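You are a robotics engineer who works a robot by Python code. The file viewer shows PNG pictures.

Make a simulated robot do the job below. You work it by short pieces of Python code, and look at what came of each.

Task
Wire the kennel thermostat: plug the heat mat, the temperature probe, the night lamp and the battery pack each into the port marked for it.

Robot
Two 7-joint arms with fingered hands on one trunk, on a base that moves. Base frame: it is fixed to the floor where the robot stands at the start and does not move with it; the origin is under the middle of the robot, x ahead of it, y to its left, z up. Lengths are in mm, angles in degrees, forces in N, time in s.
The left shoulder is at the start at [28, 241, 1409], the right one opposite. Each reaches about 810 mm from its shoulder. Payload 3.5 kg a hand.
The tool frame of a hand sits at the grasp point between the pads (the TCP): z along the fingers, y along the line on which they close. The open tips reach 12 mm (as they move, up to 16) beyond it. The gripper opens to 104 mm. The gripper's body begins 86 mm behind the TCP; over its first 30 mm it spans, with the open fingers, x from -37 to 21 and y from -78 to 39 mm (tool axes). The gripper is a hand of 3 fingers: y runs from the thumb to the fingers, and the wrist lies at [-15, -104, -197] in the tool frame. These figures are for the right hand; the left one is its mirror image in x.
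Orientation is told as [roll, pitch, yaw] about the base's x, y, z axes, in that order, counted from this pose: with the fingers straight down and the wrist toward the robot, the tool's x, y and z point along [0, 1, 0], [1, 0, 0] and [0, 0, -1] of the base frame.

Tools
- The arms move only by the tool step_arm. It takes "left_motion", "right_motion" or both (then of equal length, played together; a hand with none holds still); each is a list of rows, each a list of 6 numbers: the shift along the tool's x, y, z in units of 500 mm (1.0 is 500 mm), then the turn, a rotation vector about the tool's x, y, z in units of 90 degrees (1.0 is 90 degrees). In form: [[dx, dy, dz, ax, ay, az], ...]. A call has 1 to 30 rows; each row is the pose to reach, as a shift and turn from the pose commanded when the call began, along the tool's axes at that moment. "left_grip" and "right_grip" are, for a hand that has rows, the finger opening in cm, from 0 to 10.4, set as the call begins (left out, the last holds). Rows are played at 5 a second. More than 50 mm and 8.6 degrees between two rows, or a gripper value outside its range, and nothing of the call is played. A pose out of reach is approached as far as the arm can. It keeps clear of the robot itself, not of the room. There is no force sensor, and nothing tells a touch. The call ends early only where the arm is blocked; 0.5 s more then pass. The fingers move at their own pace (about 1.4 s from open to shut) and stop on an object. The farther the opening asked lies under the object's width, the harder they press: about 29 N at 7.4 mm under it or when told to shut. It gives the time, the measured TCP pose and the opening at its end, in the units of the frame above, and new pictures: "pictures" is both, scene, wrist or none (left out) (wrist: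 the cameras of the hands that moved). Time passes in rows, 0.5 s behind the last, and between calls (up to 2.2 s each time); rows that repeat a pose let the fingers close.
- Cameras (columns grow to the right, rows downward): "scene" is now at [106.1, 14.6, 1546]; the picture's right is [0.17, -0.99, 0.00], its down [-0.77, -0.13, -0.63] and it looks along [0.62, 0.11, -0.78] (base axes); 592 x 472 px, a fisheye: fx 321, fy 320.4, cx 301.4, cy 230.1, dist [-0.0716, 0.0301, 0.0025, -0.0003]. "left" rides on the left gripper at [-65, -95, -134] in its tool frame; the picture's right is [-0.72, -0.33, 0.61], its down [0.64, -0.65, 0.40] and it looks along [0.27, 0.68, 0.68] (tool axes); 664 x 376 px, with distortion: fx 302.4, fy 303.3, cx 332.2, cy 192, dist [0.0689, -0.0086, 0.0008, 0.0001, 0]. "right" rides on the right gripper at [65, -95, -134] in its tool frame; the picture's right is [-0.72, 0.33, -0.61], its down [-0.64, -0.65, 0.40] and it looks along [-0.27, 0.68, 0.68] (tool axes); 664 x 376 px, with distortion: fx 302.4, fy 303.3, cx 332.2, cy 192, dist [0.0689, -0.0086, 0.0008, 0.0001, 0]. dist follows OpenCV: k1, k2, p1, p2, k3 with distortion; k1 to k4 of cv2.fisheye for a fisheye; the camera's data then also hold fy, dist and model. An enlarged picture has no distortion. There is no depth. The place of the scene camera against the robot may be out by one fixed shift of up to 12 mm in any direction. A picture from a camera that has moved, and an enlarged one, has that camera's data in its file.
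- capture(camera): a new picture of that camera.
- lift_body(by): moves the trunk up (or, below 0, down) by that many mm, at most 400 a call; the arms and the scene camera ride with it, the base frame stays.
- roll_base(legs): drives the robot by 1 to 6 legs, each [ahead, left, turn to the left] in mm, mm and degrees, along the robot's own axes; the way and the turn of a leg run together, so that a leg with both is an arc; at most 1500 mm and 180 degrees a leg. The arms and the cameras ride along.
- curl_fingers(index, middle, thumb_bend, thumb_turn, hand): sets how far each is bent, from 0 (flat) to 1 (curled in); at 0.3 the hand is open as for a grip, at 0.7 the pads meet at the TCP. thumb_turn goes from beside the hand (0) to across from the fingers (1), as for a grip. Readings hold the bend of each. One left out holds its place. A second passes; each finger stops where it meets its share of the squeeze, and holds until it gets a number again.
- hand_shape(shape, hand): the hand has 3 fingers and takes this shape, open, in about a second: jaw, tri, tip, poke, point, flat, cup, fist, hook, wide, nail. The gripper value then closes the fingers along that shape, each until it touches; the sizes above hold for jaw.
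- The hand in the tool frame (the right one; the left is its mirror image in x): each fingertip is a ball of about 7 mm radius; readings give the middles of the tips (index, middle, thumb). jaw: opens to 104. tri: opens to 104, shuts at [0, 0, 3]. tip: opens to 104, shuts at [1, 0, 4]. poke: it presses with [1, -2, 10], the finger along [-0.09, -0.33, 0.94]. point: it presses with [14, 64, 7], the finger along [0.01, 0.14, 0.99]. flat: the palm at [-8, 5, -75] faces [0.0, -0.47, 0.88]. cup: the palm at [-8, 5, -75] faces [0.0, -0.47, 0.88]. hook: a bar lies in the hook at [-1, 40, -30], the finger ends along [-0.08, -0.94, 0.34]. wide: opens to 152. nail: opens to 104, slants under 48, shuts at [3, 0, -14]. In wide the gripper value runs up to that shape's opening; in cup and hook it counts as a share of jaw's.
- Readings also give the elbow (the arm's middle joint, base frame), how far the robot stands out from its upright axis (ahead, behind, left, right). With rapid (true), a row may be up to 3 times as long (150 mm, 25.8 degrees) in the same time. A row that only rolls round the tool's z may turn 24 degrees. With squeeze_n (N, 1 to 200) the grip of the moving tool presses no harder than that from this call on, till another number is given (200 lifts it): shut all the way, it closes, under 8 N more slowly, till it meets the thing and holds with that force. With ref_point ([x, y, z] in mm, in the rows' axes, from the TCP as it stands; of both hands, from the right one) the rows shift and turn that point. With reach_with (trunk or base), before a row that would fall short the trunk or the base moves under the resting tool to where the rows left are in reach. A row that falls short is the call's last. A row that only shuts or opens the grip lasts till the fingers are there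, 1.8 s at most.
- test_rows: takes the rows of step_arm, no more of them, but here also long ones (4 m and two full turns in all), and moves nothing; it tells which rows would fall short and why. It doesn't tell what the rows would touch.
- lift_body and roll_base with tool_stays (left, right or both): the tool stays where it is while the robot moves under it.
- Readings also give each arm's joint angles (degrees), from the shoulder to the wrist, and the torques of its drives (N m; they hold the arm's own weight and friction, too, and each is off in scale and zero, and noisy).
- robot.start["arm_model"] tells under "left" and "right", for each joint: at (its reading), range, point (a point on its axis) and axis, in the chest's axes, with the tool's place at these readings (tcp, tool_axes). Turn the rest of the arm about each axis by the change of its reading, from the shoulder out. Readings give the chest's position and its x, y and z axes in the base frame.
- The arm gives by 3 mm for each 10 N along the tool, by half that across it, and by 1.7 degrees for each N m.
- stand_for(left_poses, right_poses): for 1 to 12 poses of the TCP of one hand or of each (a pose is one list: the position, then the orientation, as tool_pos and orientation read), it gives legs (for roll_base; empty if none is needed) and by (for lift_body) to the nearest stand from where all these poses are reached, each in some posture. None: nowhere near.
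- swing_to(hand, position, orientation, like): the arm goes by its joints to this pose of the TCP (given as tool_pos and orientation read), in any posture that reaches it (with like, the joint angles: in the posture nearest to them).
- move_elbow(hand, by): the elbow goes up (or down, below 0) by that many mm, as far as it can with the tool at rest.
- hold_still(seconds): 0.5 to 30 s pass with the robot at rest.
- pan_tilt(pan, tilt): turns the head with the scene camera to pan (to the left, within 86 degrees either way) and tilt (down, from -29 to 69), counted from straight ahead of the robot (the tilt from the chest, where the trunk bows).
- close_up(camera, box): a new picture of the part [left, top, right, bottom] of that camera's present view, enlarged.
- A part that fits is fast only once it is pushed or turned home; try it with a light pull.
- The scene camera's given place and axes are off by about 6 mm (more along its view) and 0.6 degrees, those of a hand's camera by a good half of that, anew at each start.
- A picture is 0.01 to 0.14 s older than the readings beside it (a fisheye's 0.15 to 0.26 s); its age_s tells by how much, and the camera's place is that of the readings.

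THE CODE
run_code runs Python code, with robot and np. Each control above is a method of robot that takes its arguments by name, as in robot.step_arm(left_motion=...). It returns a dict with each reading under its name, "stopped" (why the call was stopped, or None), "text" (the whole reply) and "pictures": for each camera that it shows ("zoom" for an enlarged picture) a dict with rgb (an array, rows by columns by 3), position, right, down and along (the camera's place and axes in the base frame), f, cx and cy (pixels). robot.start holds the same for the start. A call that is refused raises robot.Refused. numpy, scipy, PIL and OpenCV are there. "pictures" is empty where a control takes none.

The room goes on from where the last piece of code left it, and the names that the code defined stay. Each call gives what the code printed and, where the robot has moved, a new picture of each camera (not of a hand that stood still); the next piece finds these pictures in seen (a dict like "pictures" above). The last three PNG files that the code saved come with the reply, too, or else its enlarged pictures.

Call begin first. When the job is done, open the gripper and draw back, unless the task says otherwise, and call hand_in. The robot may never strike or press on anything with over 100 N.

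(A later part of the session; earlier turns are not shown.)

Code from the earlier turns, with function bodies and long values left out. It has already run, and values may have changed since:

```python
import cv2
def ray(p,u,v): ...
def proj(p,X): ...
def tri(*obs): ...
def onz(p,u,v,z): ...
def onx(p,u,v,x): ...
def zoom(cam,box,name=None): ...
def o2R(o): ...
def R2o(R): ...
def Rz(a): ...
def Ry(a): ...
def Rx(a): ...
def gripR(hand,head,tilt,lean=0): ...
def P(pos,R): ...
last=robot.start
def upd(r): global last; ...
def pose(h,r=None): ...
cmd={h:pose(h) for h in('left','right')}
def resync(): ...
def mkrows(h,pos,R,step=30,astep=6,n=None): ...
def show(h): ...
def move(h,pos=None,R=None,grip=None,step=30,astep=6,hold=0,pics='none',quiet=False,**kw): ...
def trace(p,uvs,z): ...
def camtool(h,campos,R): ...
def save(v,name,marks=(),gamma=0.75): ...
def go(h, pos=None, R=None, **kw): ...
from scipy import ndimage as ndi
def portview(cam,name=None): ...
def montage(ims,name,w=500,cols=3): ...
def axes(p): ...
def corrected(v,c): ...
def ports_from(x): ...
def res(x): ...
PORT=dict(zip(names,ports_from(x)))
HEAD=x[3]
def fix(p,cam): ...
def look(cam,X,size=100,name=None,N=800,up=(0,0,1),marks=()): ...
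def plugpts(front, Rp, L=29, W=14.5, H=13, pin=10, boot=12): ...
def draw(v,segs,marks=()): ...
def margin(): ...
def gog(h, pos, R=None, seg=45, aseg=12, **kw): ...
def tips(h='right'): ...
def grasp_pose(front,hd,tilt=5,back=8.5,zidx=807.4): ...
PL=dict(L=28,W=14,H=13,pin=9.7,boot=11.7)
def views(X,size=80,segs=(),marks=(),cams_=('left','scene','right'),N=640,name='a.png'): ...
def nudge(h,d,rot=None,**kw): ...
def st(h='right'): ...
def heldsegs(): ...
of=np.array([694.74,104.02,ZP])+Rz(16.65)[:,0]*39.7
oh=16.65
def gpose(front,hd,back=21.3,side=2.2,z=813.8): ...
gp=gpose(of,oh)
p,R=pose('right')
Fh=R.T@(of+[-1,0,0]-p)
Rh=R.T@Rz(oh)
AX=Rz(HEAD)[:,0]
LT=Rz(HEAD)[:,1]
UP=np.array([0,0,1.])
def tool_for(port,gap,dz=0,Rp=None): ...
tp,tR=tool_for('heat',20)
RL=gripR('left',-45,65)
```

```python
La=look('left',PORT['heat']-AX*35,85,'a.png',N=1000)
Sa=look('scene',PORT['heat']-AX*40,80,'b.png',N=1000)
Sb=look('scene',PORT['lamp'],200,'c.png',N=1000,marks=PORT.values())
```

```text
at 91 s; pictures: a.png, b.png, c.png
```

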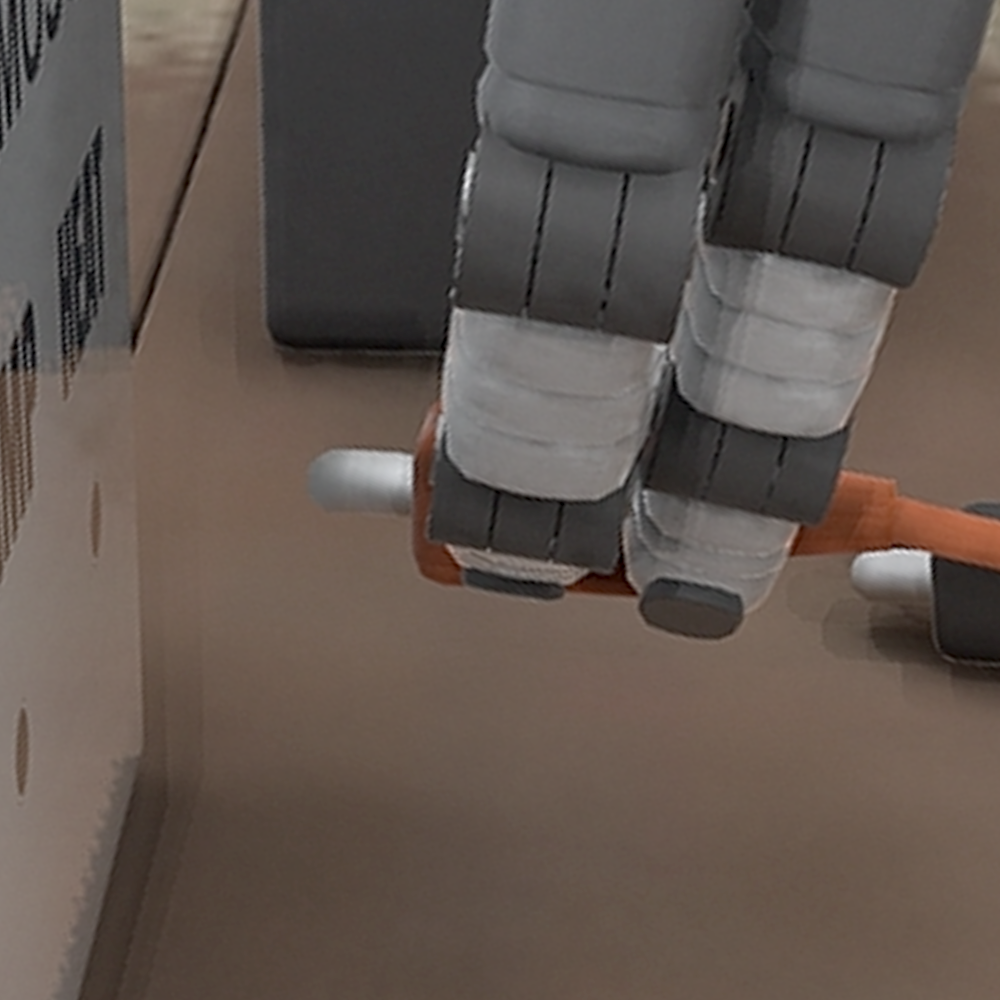

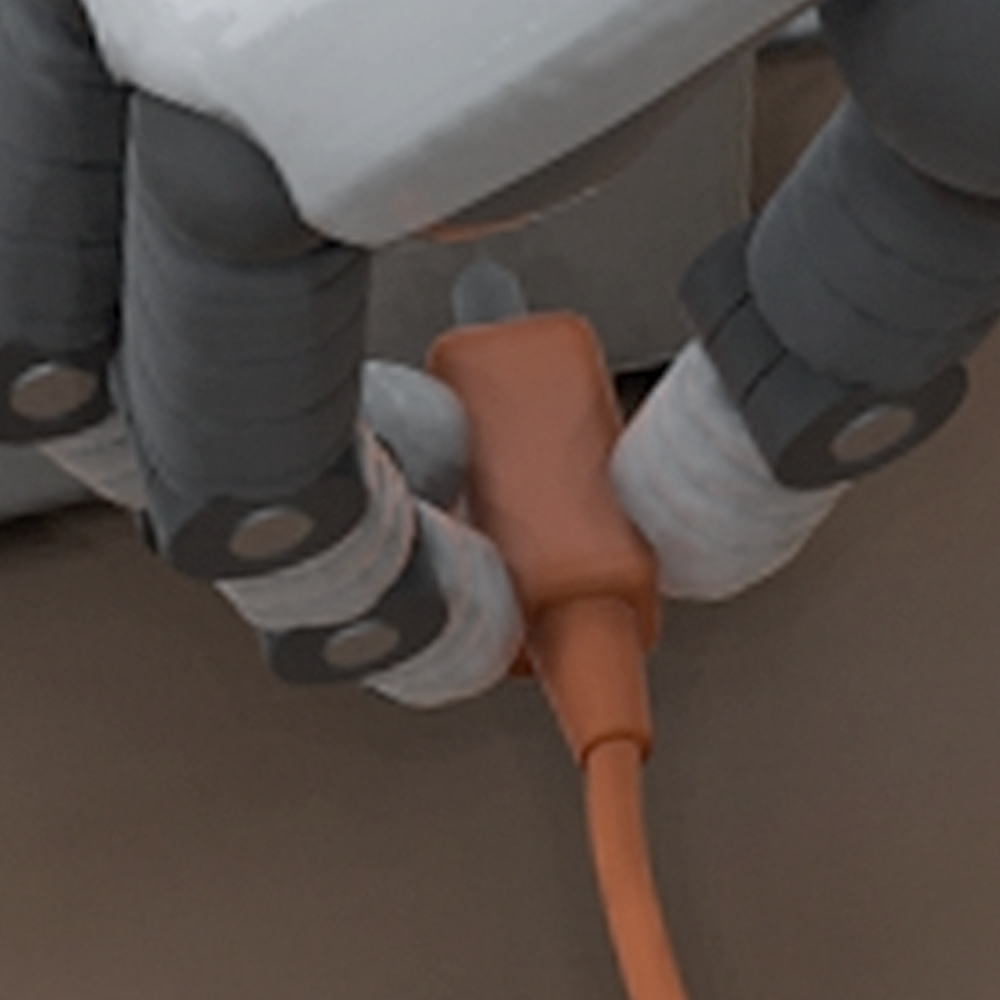

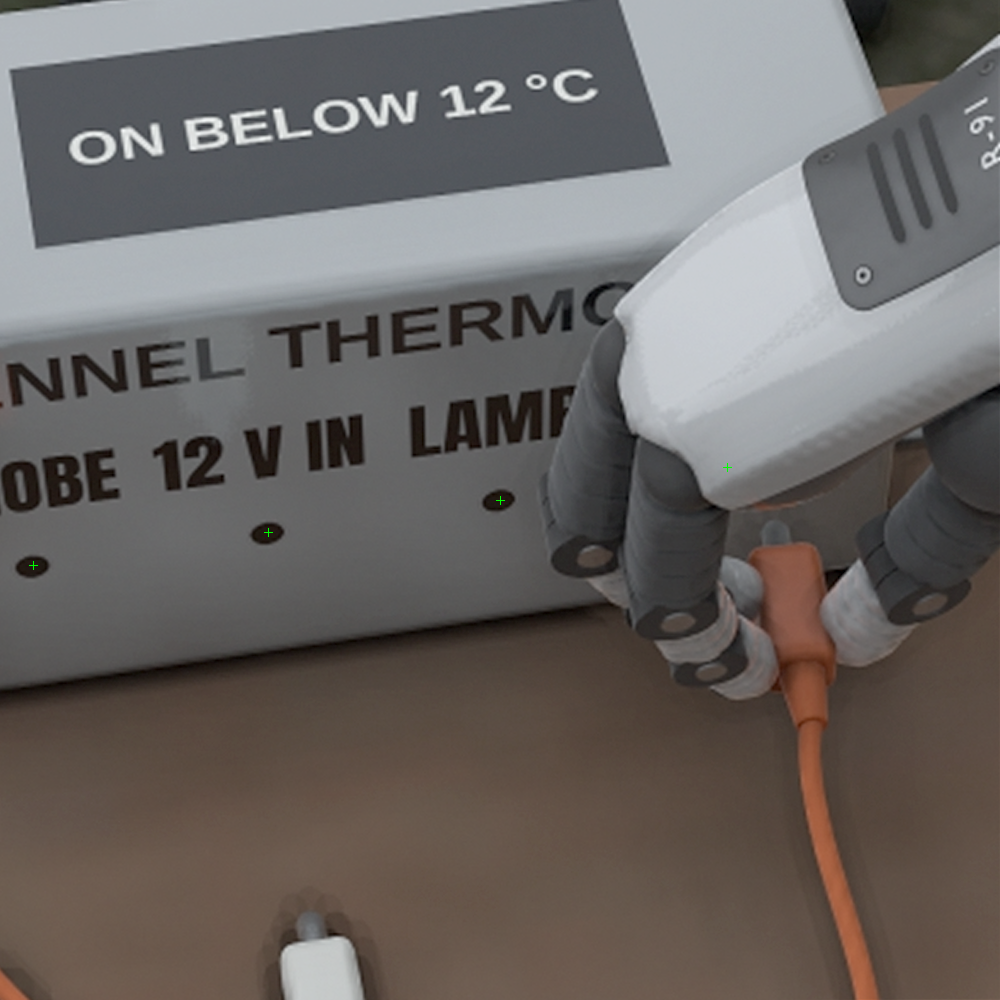

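```python
def anchor(v,X,uv):
    w=dict(v);d=np.array(uv)-proj(v,X);w['cx']=v['cx']+d[0];w['cy']=v['cy']+d[1];return w
def rel(X,port): return Rz(HEAD).T@(X-PORT[port])
def plugmeas(port,L,S,lt,st_,lb,sb):
    t,e1=tri((L,*lt),(S,*st_));b,e2=tri((L,*lb),(S,*sb));d=Rz(HEAD).T@(t-b)
    yaw=np.degrees(np.arctan2(d[1],d[0]));pit=np.degrees(np.arctan2(d[2],np.hypot(d[0],d[1])))
    print('tipc',rel(t,port),e1,'boot',rel(b,port),e2,'len %.1f yaw %.1f pitch(up) %.1f'%(np.linalg.norm(d),yaw,pit))
    return t,b,yaw,pit
L2=anchor(La,PORT['heat'],(97,519));print(proj(L2,PORT['lamp']),proj(La,PORT['heat']))
S2=dict(Sa);S2['cx']-=4
t,b,yw,pt=plugmeas('heat',L2,S2,(338,480),(486,294),(893,514),(616,757))
```

```text
[ 21.06 749.28] [ 89.25 494.12]
tipc [-20.29  -5.36   1.7 ] [0.1, 0.1] boot [-67.96  -1.12   0.74] [0.3, 0.3] len 47.9 yaw -5.1 pitch(up) 1.1
at 91 s; pictures: none, as the robot has not moved
```

```python
def align(port,t,yaw,pit,along,**kw):
    Rc=Rz(HEAD)@Ry(pit)@Rz(-yaw)@Rz(HEAD).T
    p,R=pose('right')
    d=Rc@(p-t)+PORT[port]+AX*along-p
    print('shift',Rz(HEAD).T@d)
    return nudge('right',d,rot=Rc,step=5,astep=3,hold=3,quiet=True,**kw)
align('heat',t,yw,pt,-7);st()
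upd(robot.hold_still(seconds=0.6))
def two(port,al=-27,sz=75):
    global La,Sa
    La=look('left',PORT[port]+AX*al,sz,'a.png',N=1000)
    Sa=look('scene',PORT[port]+AX*al,sz,'b.png',N=1000)
    print('port in left',proj(La,PORT[port]),'in scene',proj(Sa,PORT[port]))
two('heat')
```

```text
shift [13.09  2.82 -1.12]
pos [785.7 -23.6 846.7] err [-1.9  -1.62  1.14] ori [-7.6, 0.0, 100.8] tq [16.77, -0.52, 0.78, 3.36, 0.51, -0.1, 0.12] w 7.2
port in left [141.52 491.71] in scene [397.12 243.43]
at 93 s; pictures: scene, right, a.png, b.png
```

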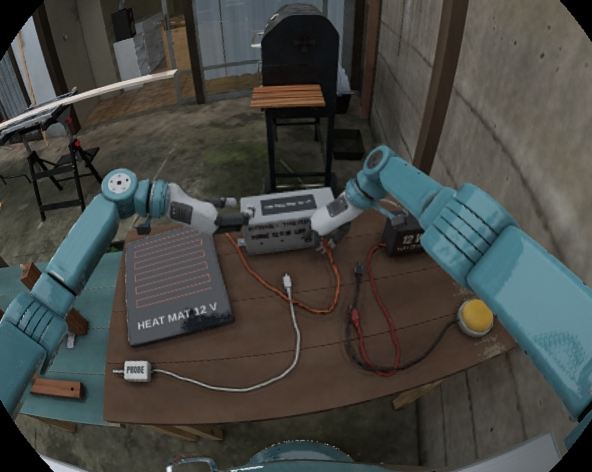

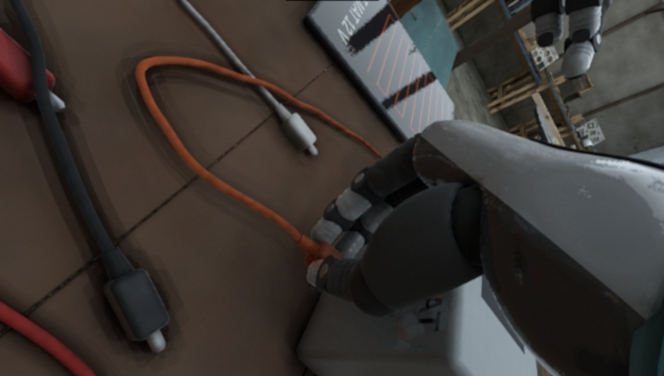

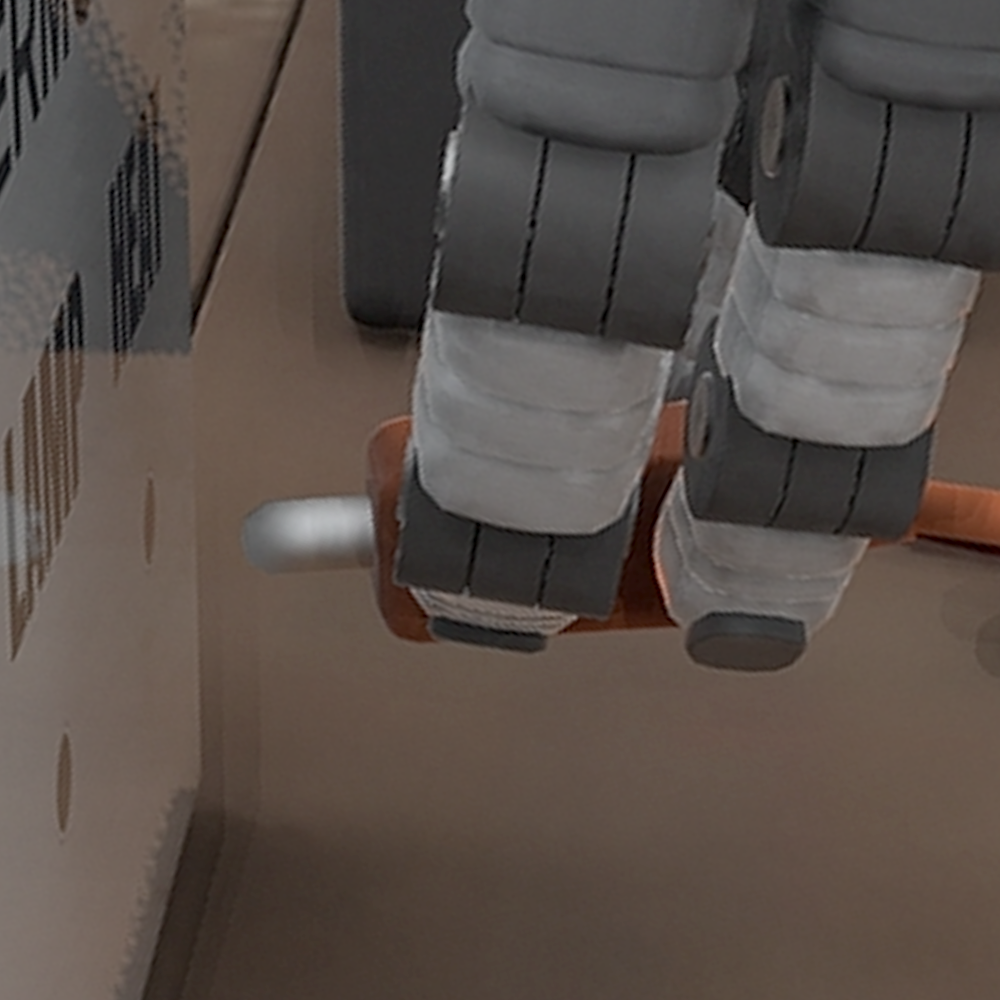

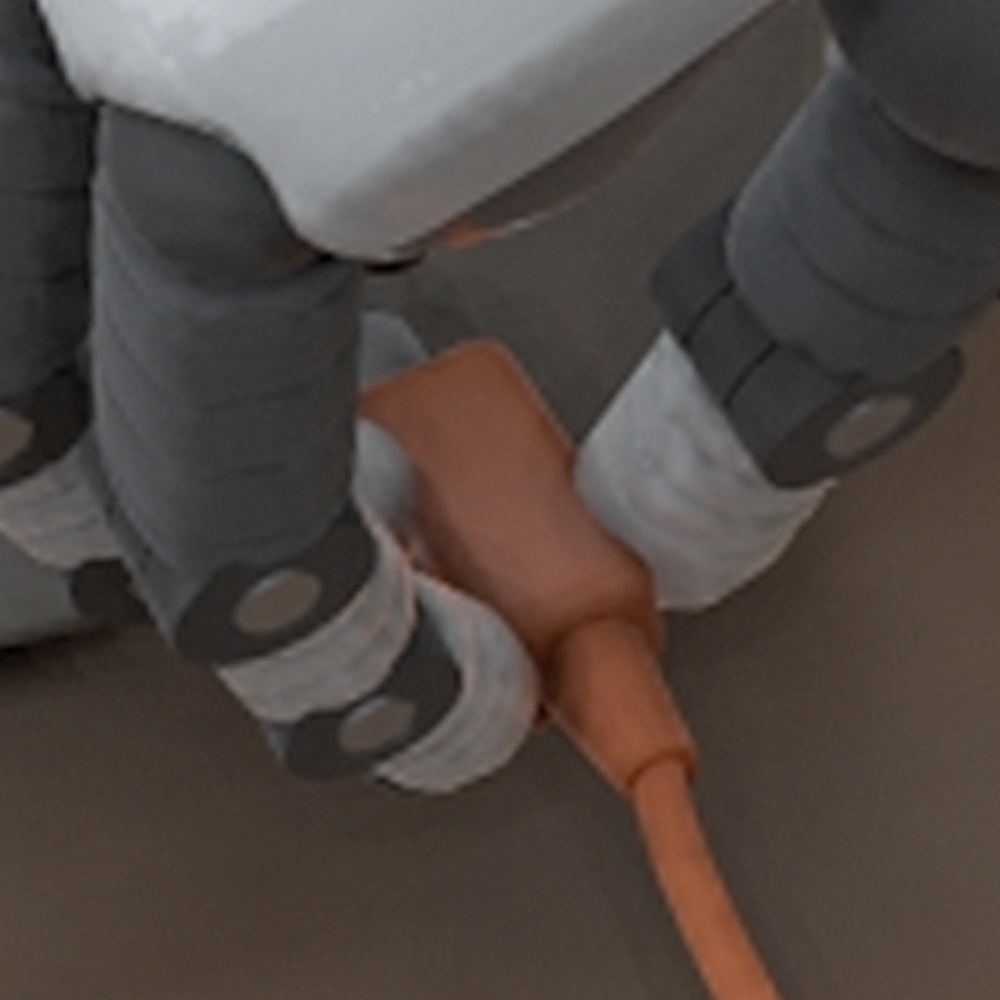

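```python
print(last['text'])
L2=anchor(La,PORT['heat'],(150,519));S2=dict(Sa);S2['cx']-=4
t,b,yw,pt=plugmeas('heat',L2,S2,(279,535),(385,348),(925,510),(660,778))
```

```text
time_s: 92.8
left_tool_pos: [778.7, 149.0, 976.8]
left_orientation: [65.1, 0.0, -134.8]
left_grip_width: 29.7
left_shape: jaw
left_bend: [0.58, 0.59, 0.59, 1.0]
left_fingertips: [[-6.0, 21.6, 4.2], [11.0, 22.0, 4.1], [0.0, -22.7, 3.3]]
left_joint angles: [50.5, 25.7, -38.4, 68.2, 109.0, -67.6, -148.9]
left_joint torques: [12.39, 1.33, 3.93, 4.39, 0.62, 0.15, 0.09]
left_elbow: [463.6, 425.8, 1066.3]
right_tool_pos: [786.0, -23.7, 846.9]
right_orientation: [-7.5, 0.4, 100.7]
right_grip_width: 7.2
right_shape: jaw
right_bend: [0.69, 0.66, 0.66, 1.0]
right_fingertips: [[5.8, 10.3, 4.4], [-11.1, 11.8, 4.2], [-2.2, -11.5, 2.2]]
right_joint angles: [73.1, -1.7, -53.0, 6.7, 89.7, -71.6, -108.5]
right_joint torques: [16.46, -0.64, 0.93, 3.29, 0.59, -0.17, 0.13]
right_elbow: [534.8, -137.5, 1149.1]
trunk travel left (down, up): [-344.0, 410.0]
robot x, y, heading: [196.1, 70.5, 0.1]
stands out: [637.0, 240.0, 430.0, 304.0]
chest position: [229.0, 69.4, 1249.6]
chest axes: [[0.9955, 0.0015, -0.0949], [-0.0015, 1.0, 0.0], [0.0949, 0.0002, 0.9955]]
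head pan, tilt: [-3.9, 47.0]
tipc [-10.21   3.67   0.34] [0.1, 0.1] boot [-57.8   -3.15   1.25] [0.6, 0.6] len 48.1 yaw 8.2 pitch(up) -1.1
at 93 s; pictures: none, as the robot has not moved
```

```python
nudge('right',-AX*30+UP*3,step=4,hold=2)
r=upd(robot.lift_body(by=-70,tool_stays='both'));show('right');show('left');print(margin())
r=upd(robot.roll_base(legs=[[40,0,0]],tool_stays='both'));show('right');show('left');print(margin(),r['robot x, y, heading'],r['chest position'],r['right_fingertips'])
upd(robot.hold_still(seconds=1));resync()
Sb=look('scene',PORT['lamp']-AX*30,200,'c.png',N=1000,marks=PORT.values())
```

```text
right [755.3, -25.6, 850.4] [-7.5, 0.4, 100.7] w 6.5 J [60.4, 14.4, -52.5, 48.1, 83.4, -72.2, -86.4] elb [503.5, -221.4, 1090.9] out [613.0, 240.0, 430.0, 369.0]
  err [-2.49 -0.29  1.84] 1.2
right [755.7, -25.9, 850.5] [-7.5, 0.4, 100.7] w 6.6 J [65.2, 22.4, -53.4, 68.1, 84.8, -76.5, -71.7] elb [517.8, -263.6, 1030.6] out [617.0, 240.0, 459.0, 412.0]
left [780.0, 147.6, 978.2] [65.1, 0.0, -134.8] w 29.7 J [55.9, 31.3, -37.7, 82.4, 108.5, -66.5, -135.2] elb [479.6, 454.1, 1012.5] out [617.0, 240.0, 459.0, 412.0]
112.5
right [755.0, -25.6, 850.1] [-7.5, 0.4, 100.8] w 6.6 J [60.3, 27.9, -53.2, 82.3, 83.2, -75.4, -64.2] elb [538.1, -289.4, 1018.2] out [578.0, 240.0, 482.0, 439.0]
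left [777.9, 149.0, 976.9] [64.9, 0.0, -134.8] w 29.7 J [49.9, 36.1, -36.5, 94.7, 107.3, -62.9, -130.2] elb [492.7, 475.1, 1004.7] out [578.0, 240.0, 482.0, 439.0]
81.80000000000001 [237.8, 66.8, -0.2] [287.7, 69.6, 1179.9] [[6.1, 10.8, 4.0], [-11.8, 9.9, 4.4], [0.3, -11.3, 1.8]]
at 99 s; pictures: scene, right, c.png
```

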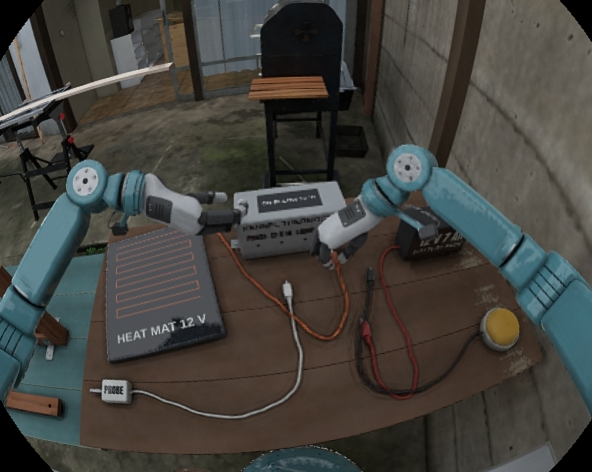

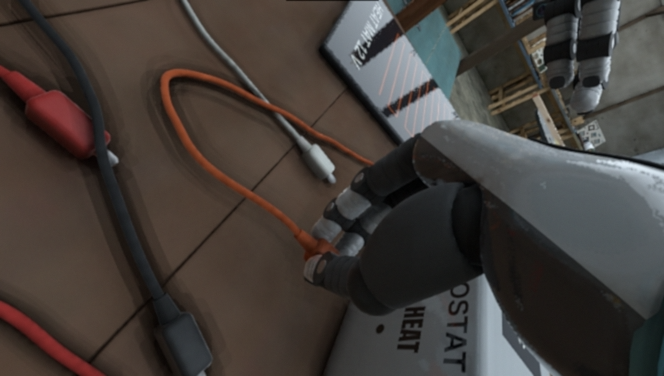

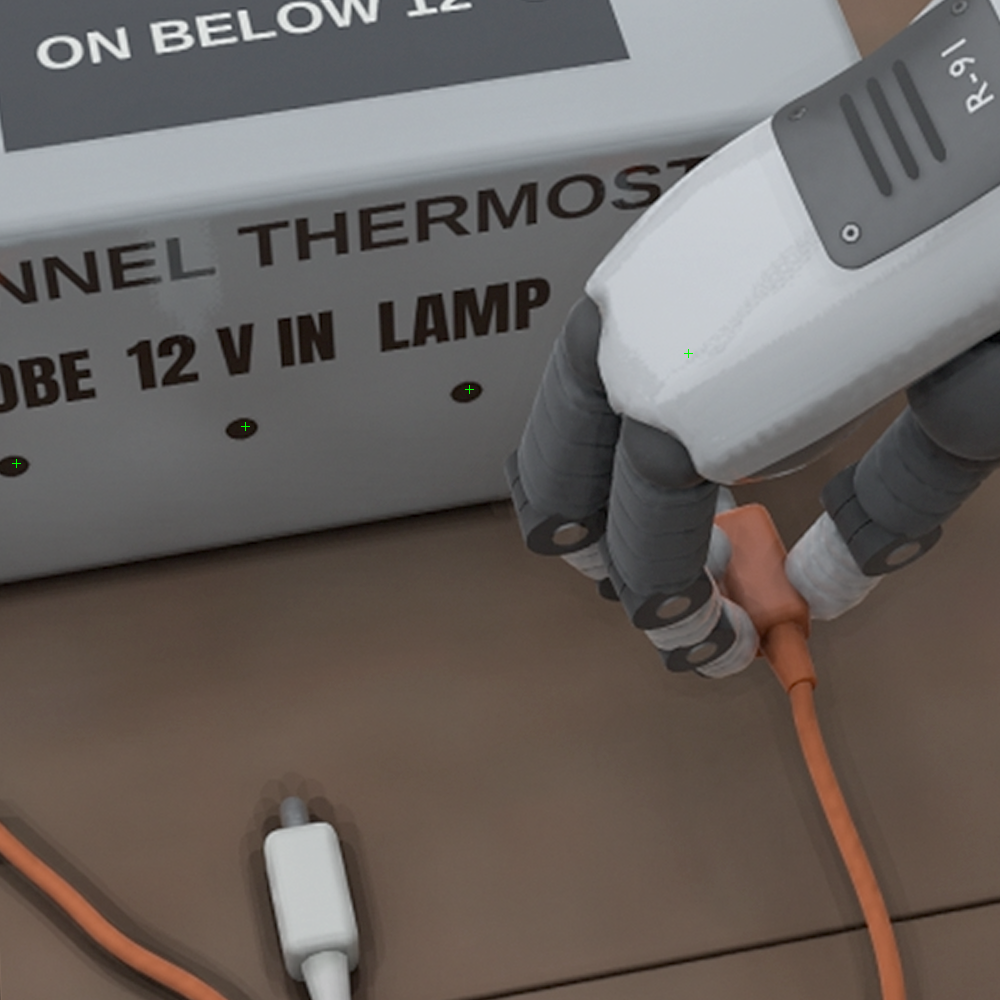

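```python
ims=[]
X=cmd['right'][0]+[3,0,-8]
for i in range(6):
    r=upd(robot.hold_still(seconds=0.7));print(r['right_fingertips'],r['right_grip_width'],r['right_bend'])
    ims.append(draw(look('scene',X,70,N=500),[]))
montage(ims,'a.png')
```

```text
[[6.1, 10.8, 4.0], [-11.8, 9.9, 4.4], [0.3, -11.3, 1.8]] 6.6 [0.66, 0.68, 0.66, 1.0]
[[5.3, 10.7, 3.7], [-11.8, 9.9, 4.4], [0.3, -11.3, 1.8]] 6.7 [0.66, 0.68, 0.66, 1.0]
[[5.3, 10.7, 3.7], [-11.8, 9.9, 4.4], [0.3, -11.3, 1.8]] 6.7 [0.66, 0.68, 0.66, 1.0]
[[6.3, 11.0, 4.1], [-11.8, 9.9, 4.4], [0.3, -11.3, 1.8]] 6.7 [0.67, 0.68, 0.66, 1.0]
[[6.1, 10.4, 4.0], [-11.8, 9.9, 4.4], [-1.5, -11.1, 2.2]] 6.7 [0.68, 0.68, 0.66, 1.0]
[[6.1, 10.4, 4.0], [-11.8, 9.9, 4.4], [-1.5, -11.1, 2.2]] 6.7 [0.68, 0.68, 0.66, 1.0]
at 104 s; pictures: scene, a.png
```

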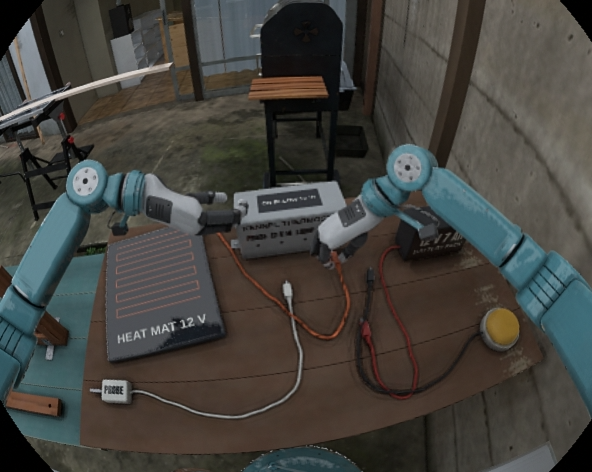

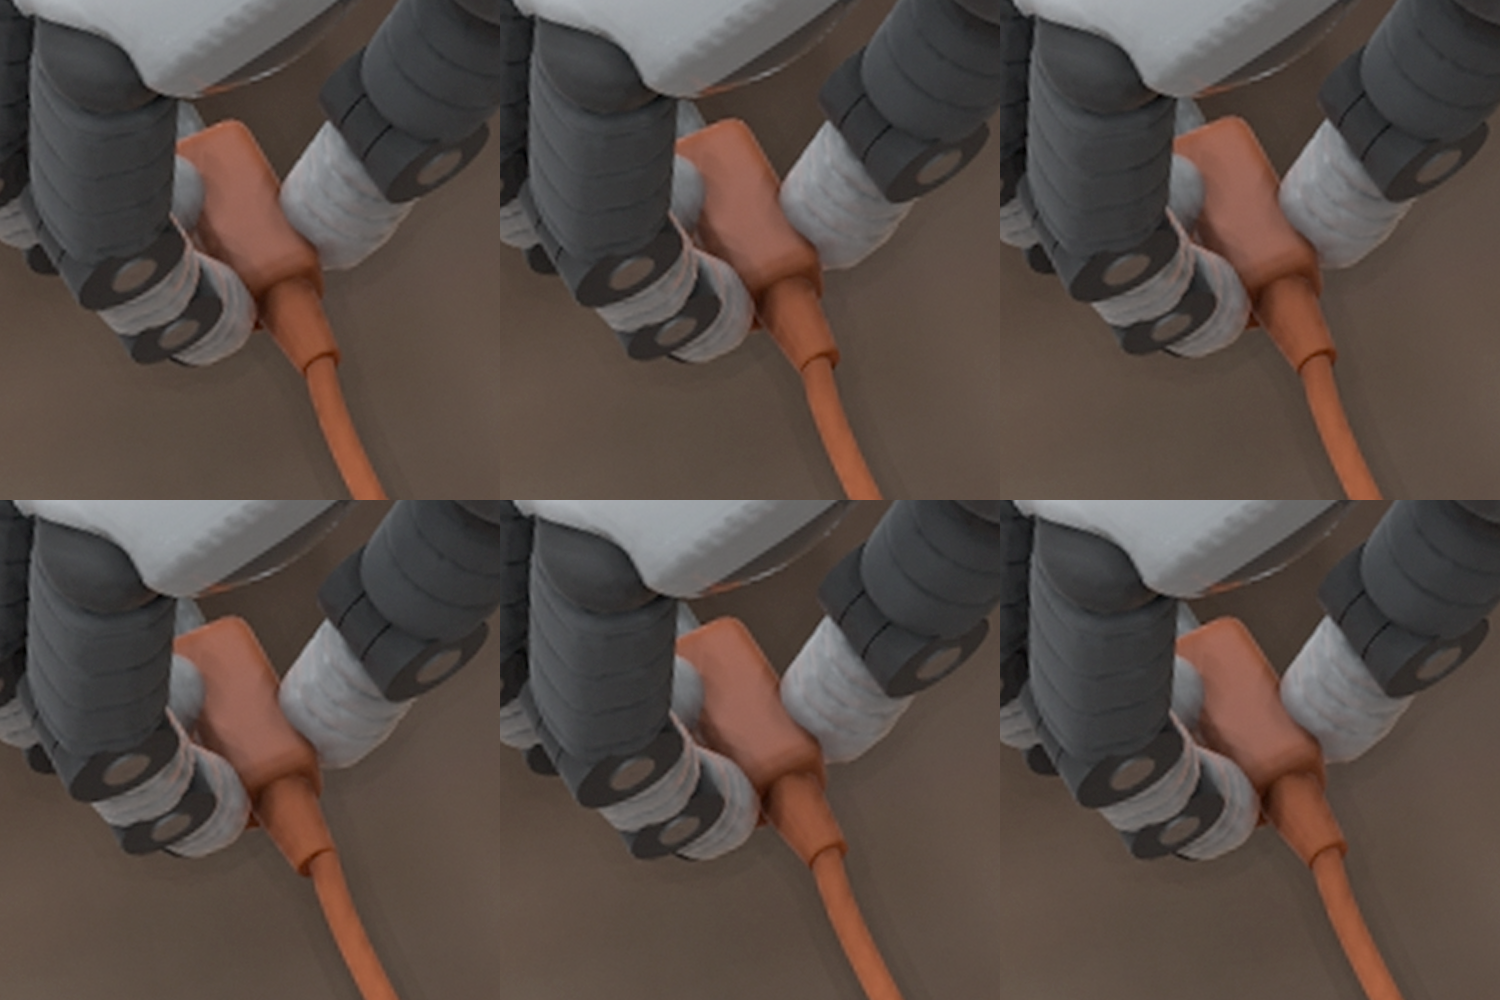

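```python
def wob(n=5,dt=0.6):
    ims=[]
    for i in range(n):
        r=upd(robot.hold_still(seconds=dt))
        v=look('scene',X,70,N=500);a=v['rgb'].astype(float)
        m=(a[...,0]>1.45*a[...,2])&(a[...,0]>70);m[385:]=0
        lab,k=ndi.label(m);m=lab==(1+np.argmax(ndi.sum(m,lab,range(1,k+1))))
        ys,xs=np.nonzero(m);C=np.cov(xs,ys);ang=0.5*np.degrees(np.arctan2(2*C[0,1],C[1,1]-C[0,0]))
        print('c %.2f %.2f mm ang %.1f'%(xs.mean()*.14,ys.mean()*.14,ang),r['right_fingertips'],r['right_grip_width'])
        ims.append(draw(v,[]))
    return ims
wob(5)
nudge('right',[0,0,0],hold=4,quiet=True,squeeze_n=16);print('16 N')
montage(wob(6),'a.png')
```

```text
c 34.34 27.81 mm ang 30.7 [[5.8, 11.4, 4.1], [-11.8, 9.9, 4.4], [-1.5, -11.1, 2.2]] 6.7
c 34.34 27.82 mm ang 30.7 [[5.8, 11.4, 4.1], [-11.8, 9.9, 4.4], [-1.5, -11.1, 2.2]] 6.7
c 34.24 27.73 mm ang 29.6 [[5.8, 11.4, 4.1], [-11.8, 9.9, 4.4], [-1.5, -11.1, 2.2]] 6.7
c 34.34 27.81 mm ang 30.7 [[5.8, 11.4, 4.1], [-11.8, 9.9, 4.4], [-1.5, -11.1, 2.2]] 6.7
c 34.35 27.82 mm ang 30.7 [[5.8, 11.4, 4.1], [-11.8, 9.9, 4.4], [-1.5, -11.1, 2.2]] 6.7
16 N
c 35.85 27.43 mm ang 33.0 [[6.9, 9.1, 4.4], [-11.0, 8.9, 4.1], [-0.3, -13.6, 3.7]] 8.0
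c 35.73 27.20 mm ang 33.0 [[5.9, 9.4, 3.0], [-11.0, 8.9, 4.1], [-0.3, -13.6, 3.7]] 8.2
c 35.73 27.21 mm ang 33.0 [[5.9, 9.4, 3.0], [-11.0, 8.9, 4.1], [-0.3, -13.6, 3.7]] 8.2
c 35.73 27.20 mm ang 33.0 [[5.9, 9.4, 3.0], [-11.0, 8.9, 4.1], [-0.3, -13.6, 3.7]] 8.2
c 35.74 27.23 mm ang 33.0 [[5.9, 9.4, 3.0], [-11.0, 8.9, 4.1], [-0.3, -13.6, 3.7]] 8.2
c 35.73 27.20 mm ang 32.9 [[5.9, 9.4, 3.0], [-11.0, 8.9, 4.1], [-0.3, -13.6, 3.7]] 8.2
at 112 s; pictures: scene, a.png
```

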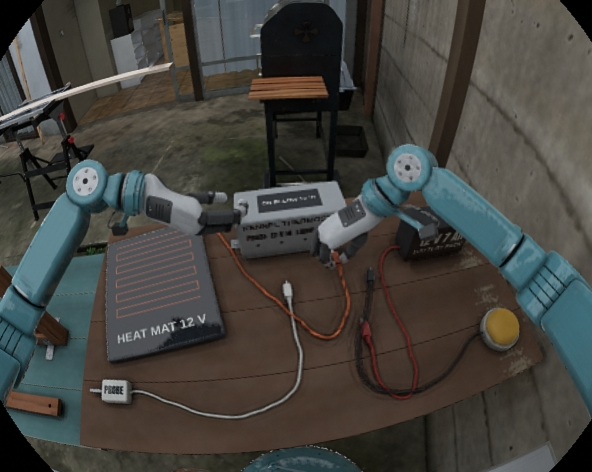

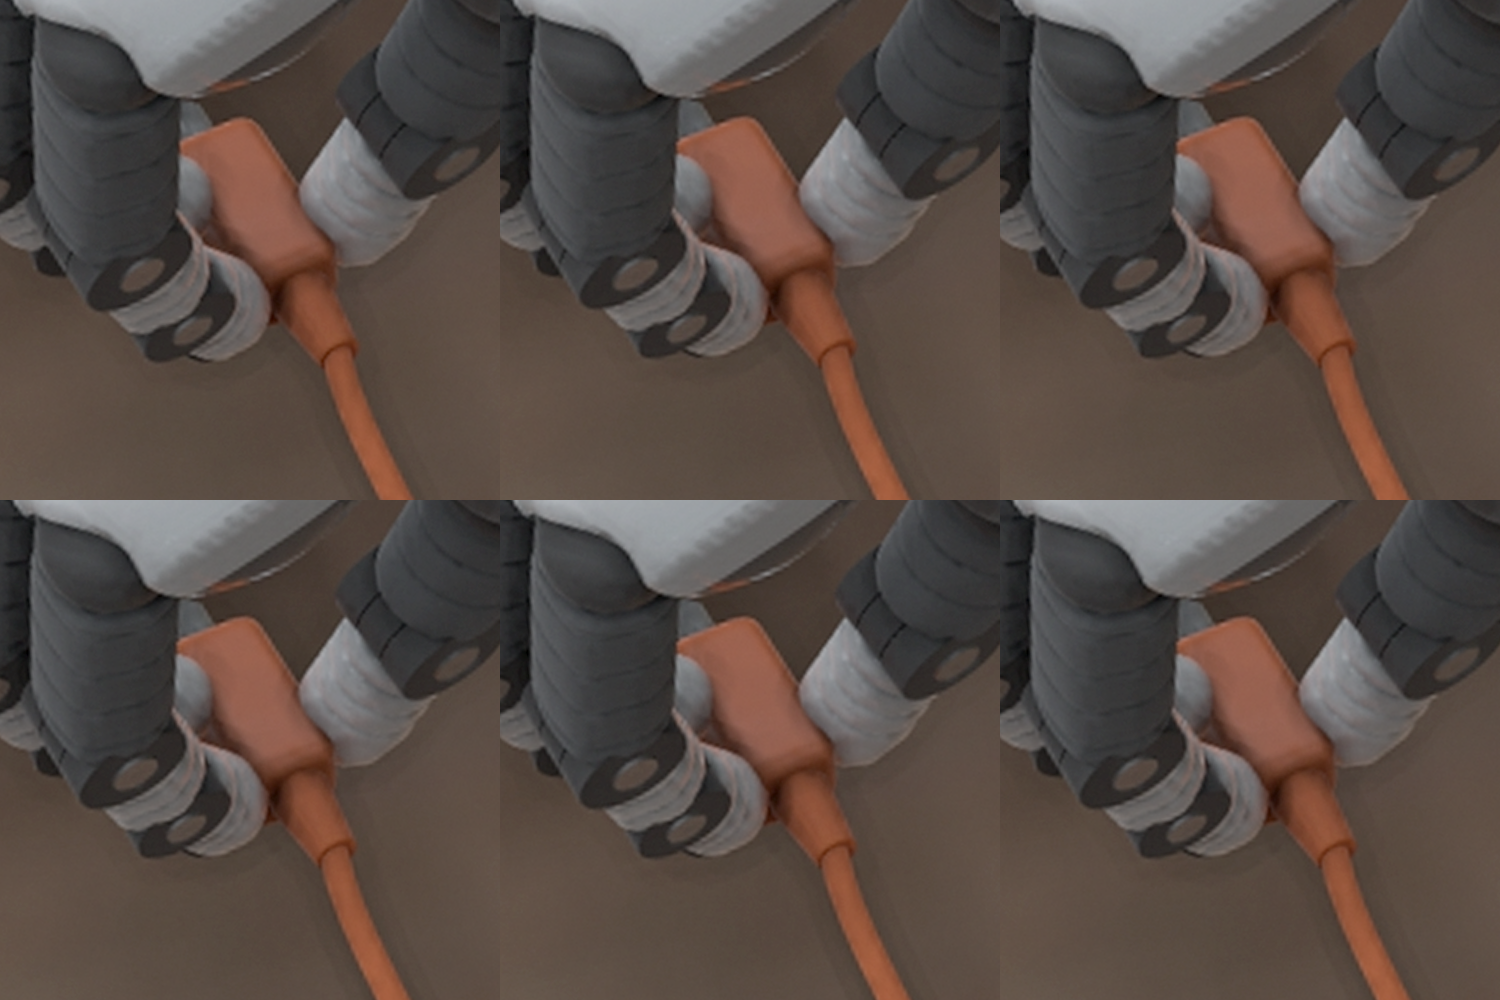

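```python
nudge('right',AX*20+UP*(-3)+LT*2,rot=Rz(-7),step=5,astep=2,hold=3,quiet=True);st()
upd(robot.hold_still(seconds=1.0))
two('heat',-33,85)
```

```text
pos [774.  -19.6 846.9] err [-0.75  0.99 -0.6 ] ori [-7.3, 0.4, 93.6] tq [14.32, 1.48, 4.69, 3.22, 0.5, 0.28, 0.07] w 8.3
port in left [112.73 494.14] in scene [377.49 226.27]
at 114 s; pictures: scene, right, a.png, b.png
```

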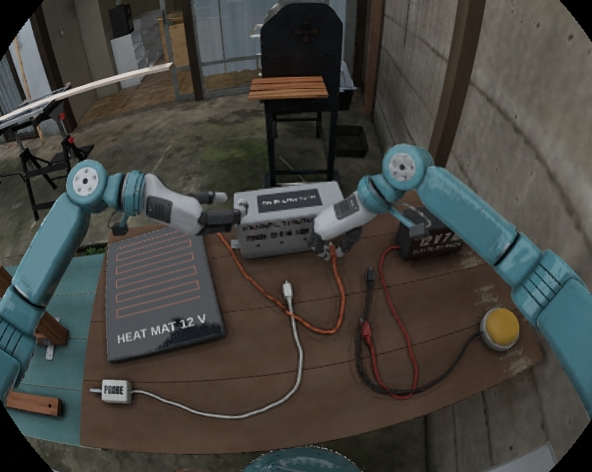

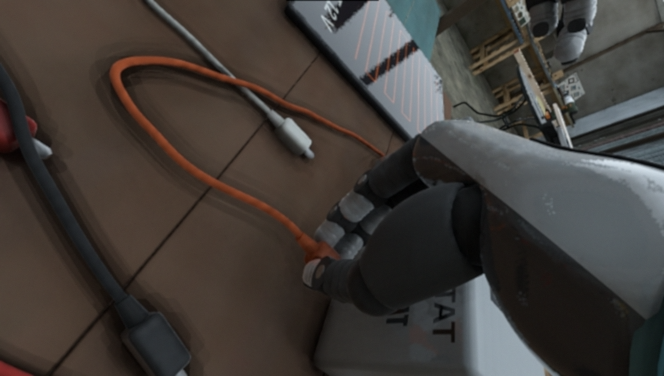

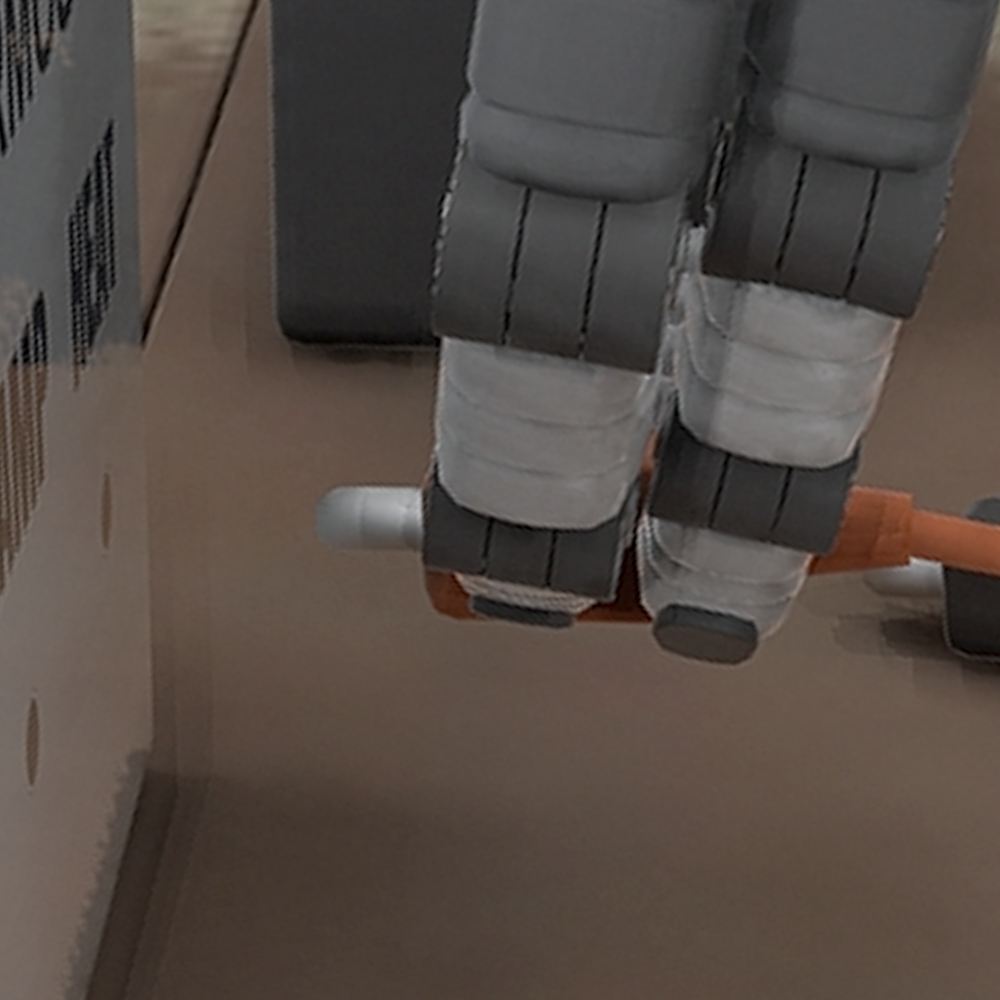

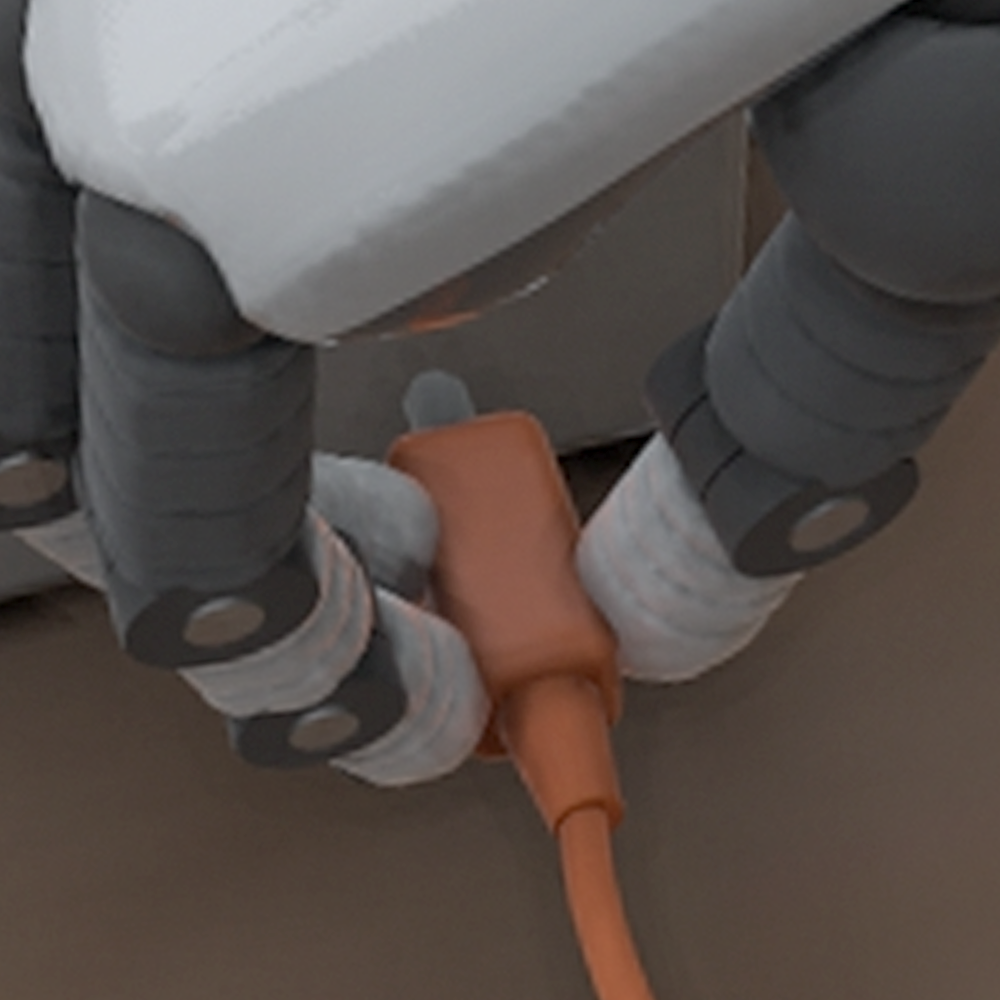

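```python
def blob(v,X,rad=30):
    u=proj(v,X);x0,y0=int(u[0])-rad,int(u[1])-rad
    if min(x0,y0)<0 or max(x0,y0)+2*rad>v['rgb'].shape[0]: return None
    g=cv2.GaussianBlur(v['rgb'][y0:y0+2*rad,x0:x0+2*rad].astype(float).mean(2),(0,0),1.2)
    bg=np.median(g);m=g<(bg+g.min())/2
    lab,k=ndi.label(m)
    if k==0: return None
    m=lab==(1+np.argmax(ndi.sum(m,lab,range(1,k+1))));ys,xs=np.nonzero(m)
    if m[0].any() or m[-1].any() or m[:,0].any() or m[:,-1].any() or not 330<len(xs)<750 or g.min()>.65*bg: return None
    return np.array([xs.mean()+x0,ys.mean()+y0])
def scene_anchor(S):
    v=look('scene',(PORT['12v']+PORT['lamp'])/2,200,N=1000);ds=[]
    for k,X in PORT.items():
        u=blob(v,X)
        if u is not None: ds.append((u-proj(v,X))/v['f']);print('  scene',k,(u-proj(v,X))*.2,'mm')
    w=dict(S)
    if ds:
        d=np.mean(ds,0)*S['f'];w['cx']=S['cx']+d[0];w['cy']=S['cy']+d[1]
    return w
S2=scene_anchor(Sa);L2=anchor(La,PORT['heat'],(107,510))
t,b,yw,pt=plugmeas('heat',L2,S2,(347,517),(437,402),(910,529),(589,823))
```

```text
scene probe [-0.86  0.41] mm
  scene 12v [-0.77  0.39] mm
  scene lamp [-0.91  0.43] mm
tipc [-20.55   0.52  -0.14] [0.0, 0.0] boot [-68.16   3.45   0.6 ] [0.1, 0.1] len 47.7 yaw -3.5 pitch(up) -0.9
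at 114 s; pictures: 308_zoom.png
```

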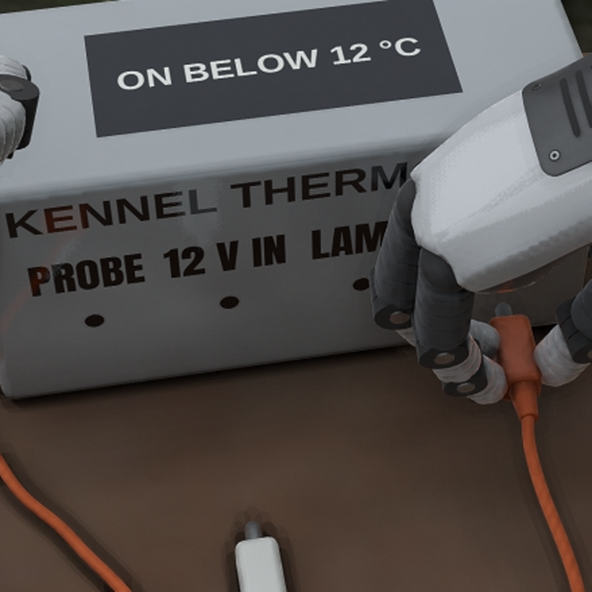

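```python
align('heat',t,yw,pt,-6);st()
upd(robot.hold_still(seconds=1.0))
two('heat',-25,70)
```

```text
shift [14.12 -2.39 -0.33]
pos [789.  -21.1 846.3] err [-0.05  0.29 -0.87] ori [-8.5, 0.5, 97.4] tq [14.28, 1.2, 4.41, 3.55, 0.48, 0.27, 0.14] w 7.3
port in left [144.35 491.52] in scene [388.53 247.7 ]
at 117 s; pictures: scene, right, a.png, b.png
```

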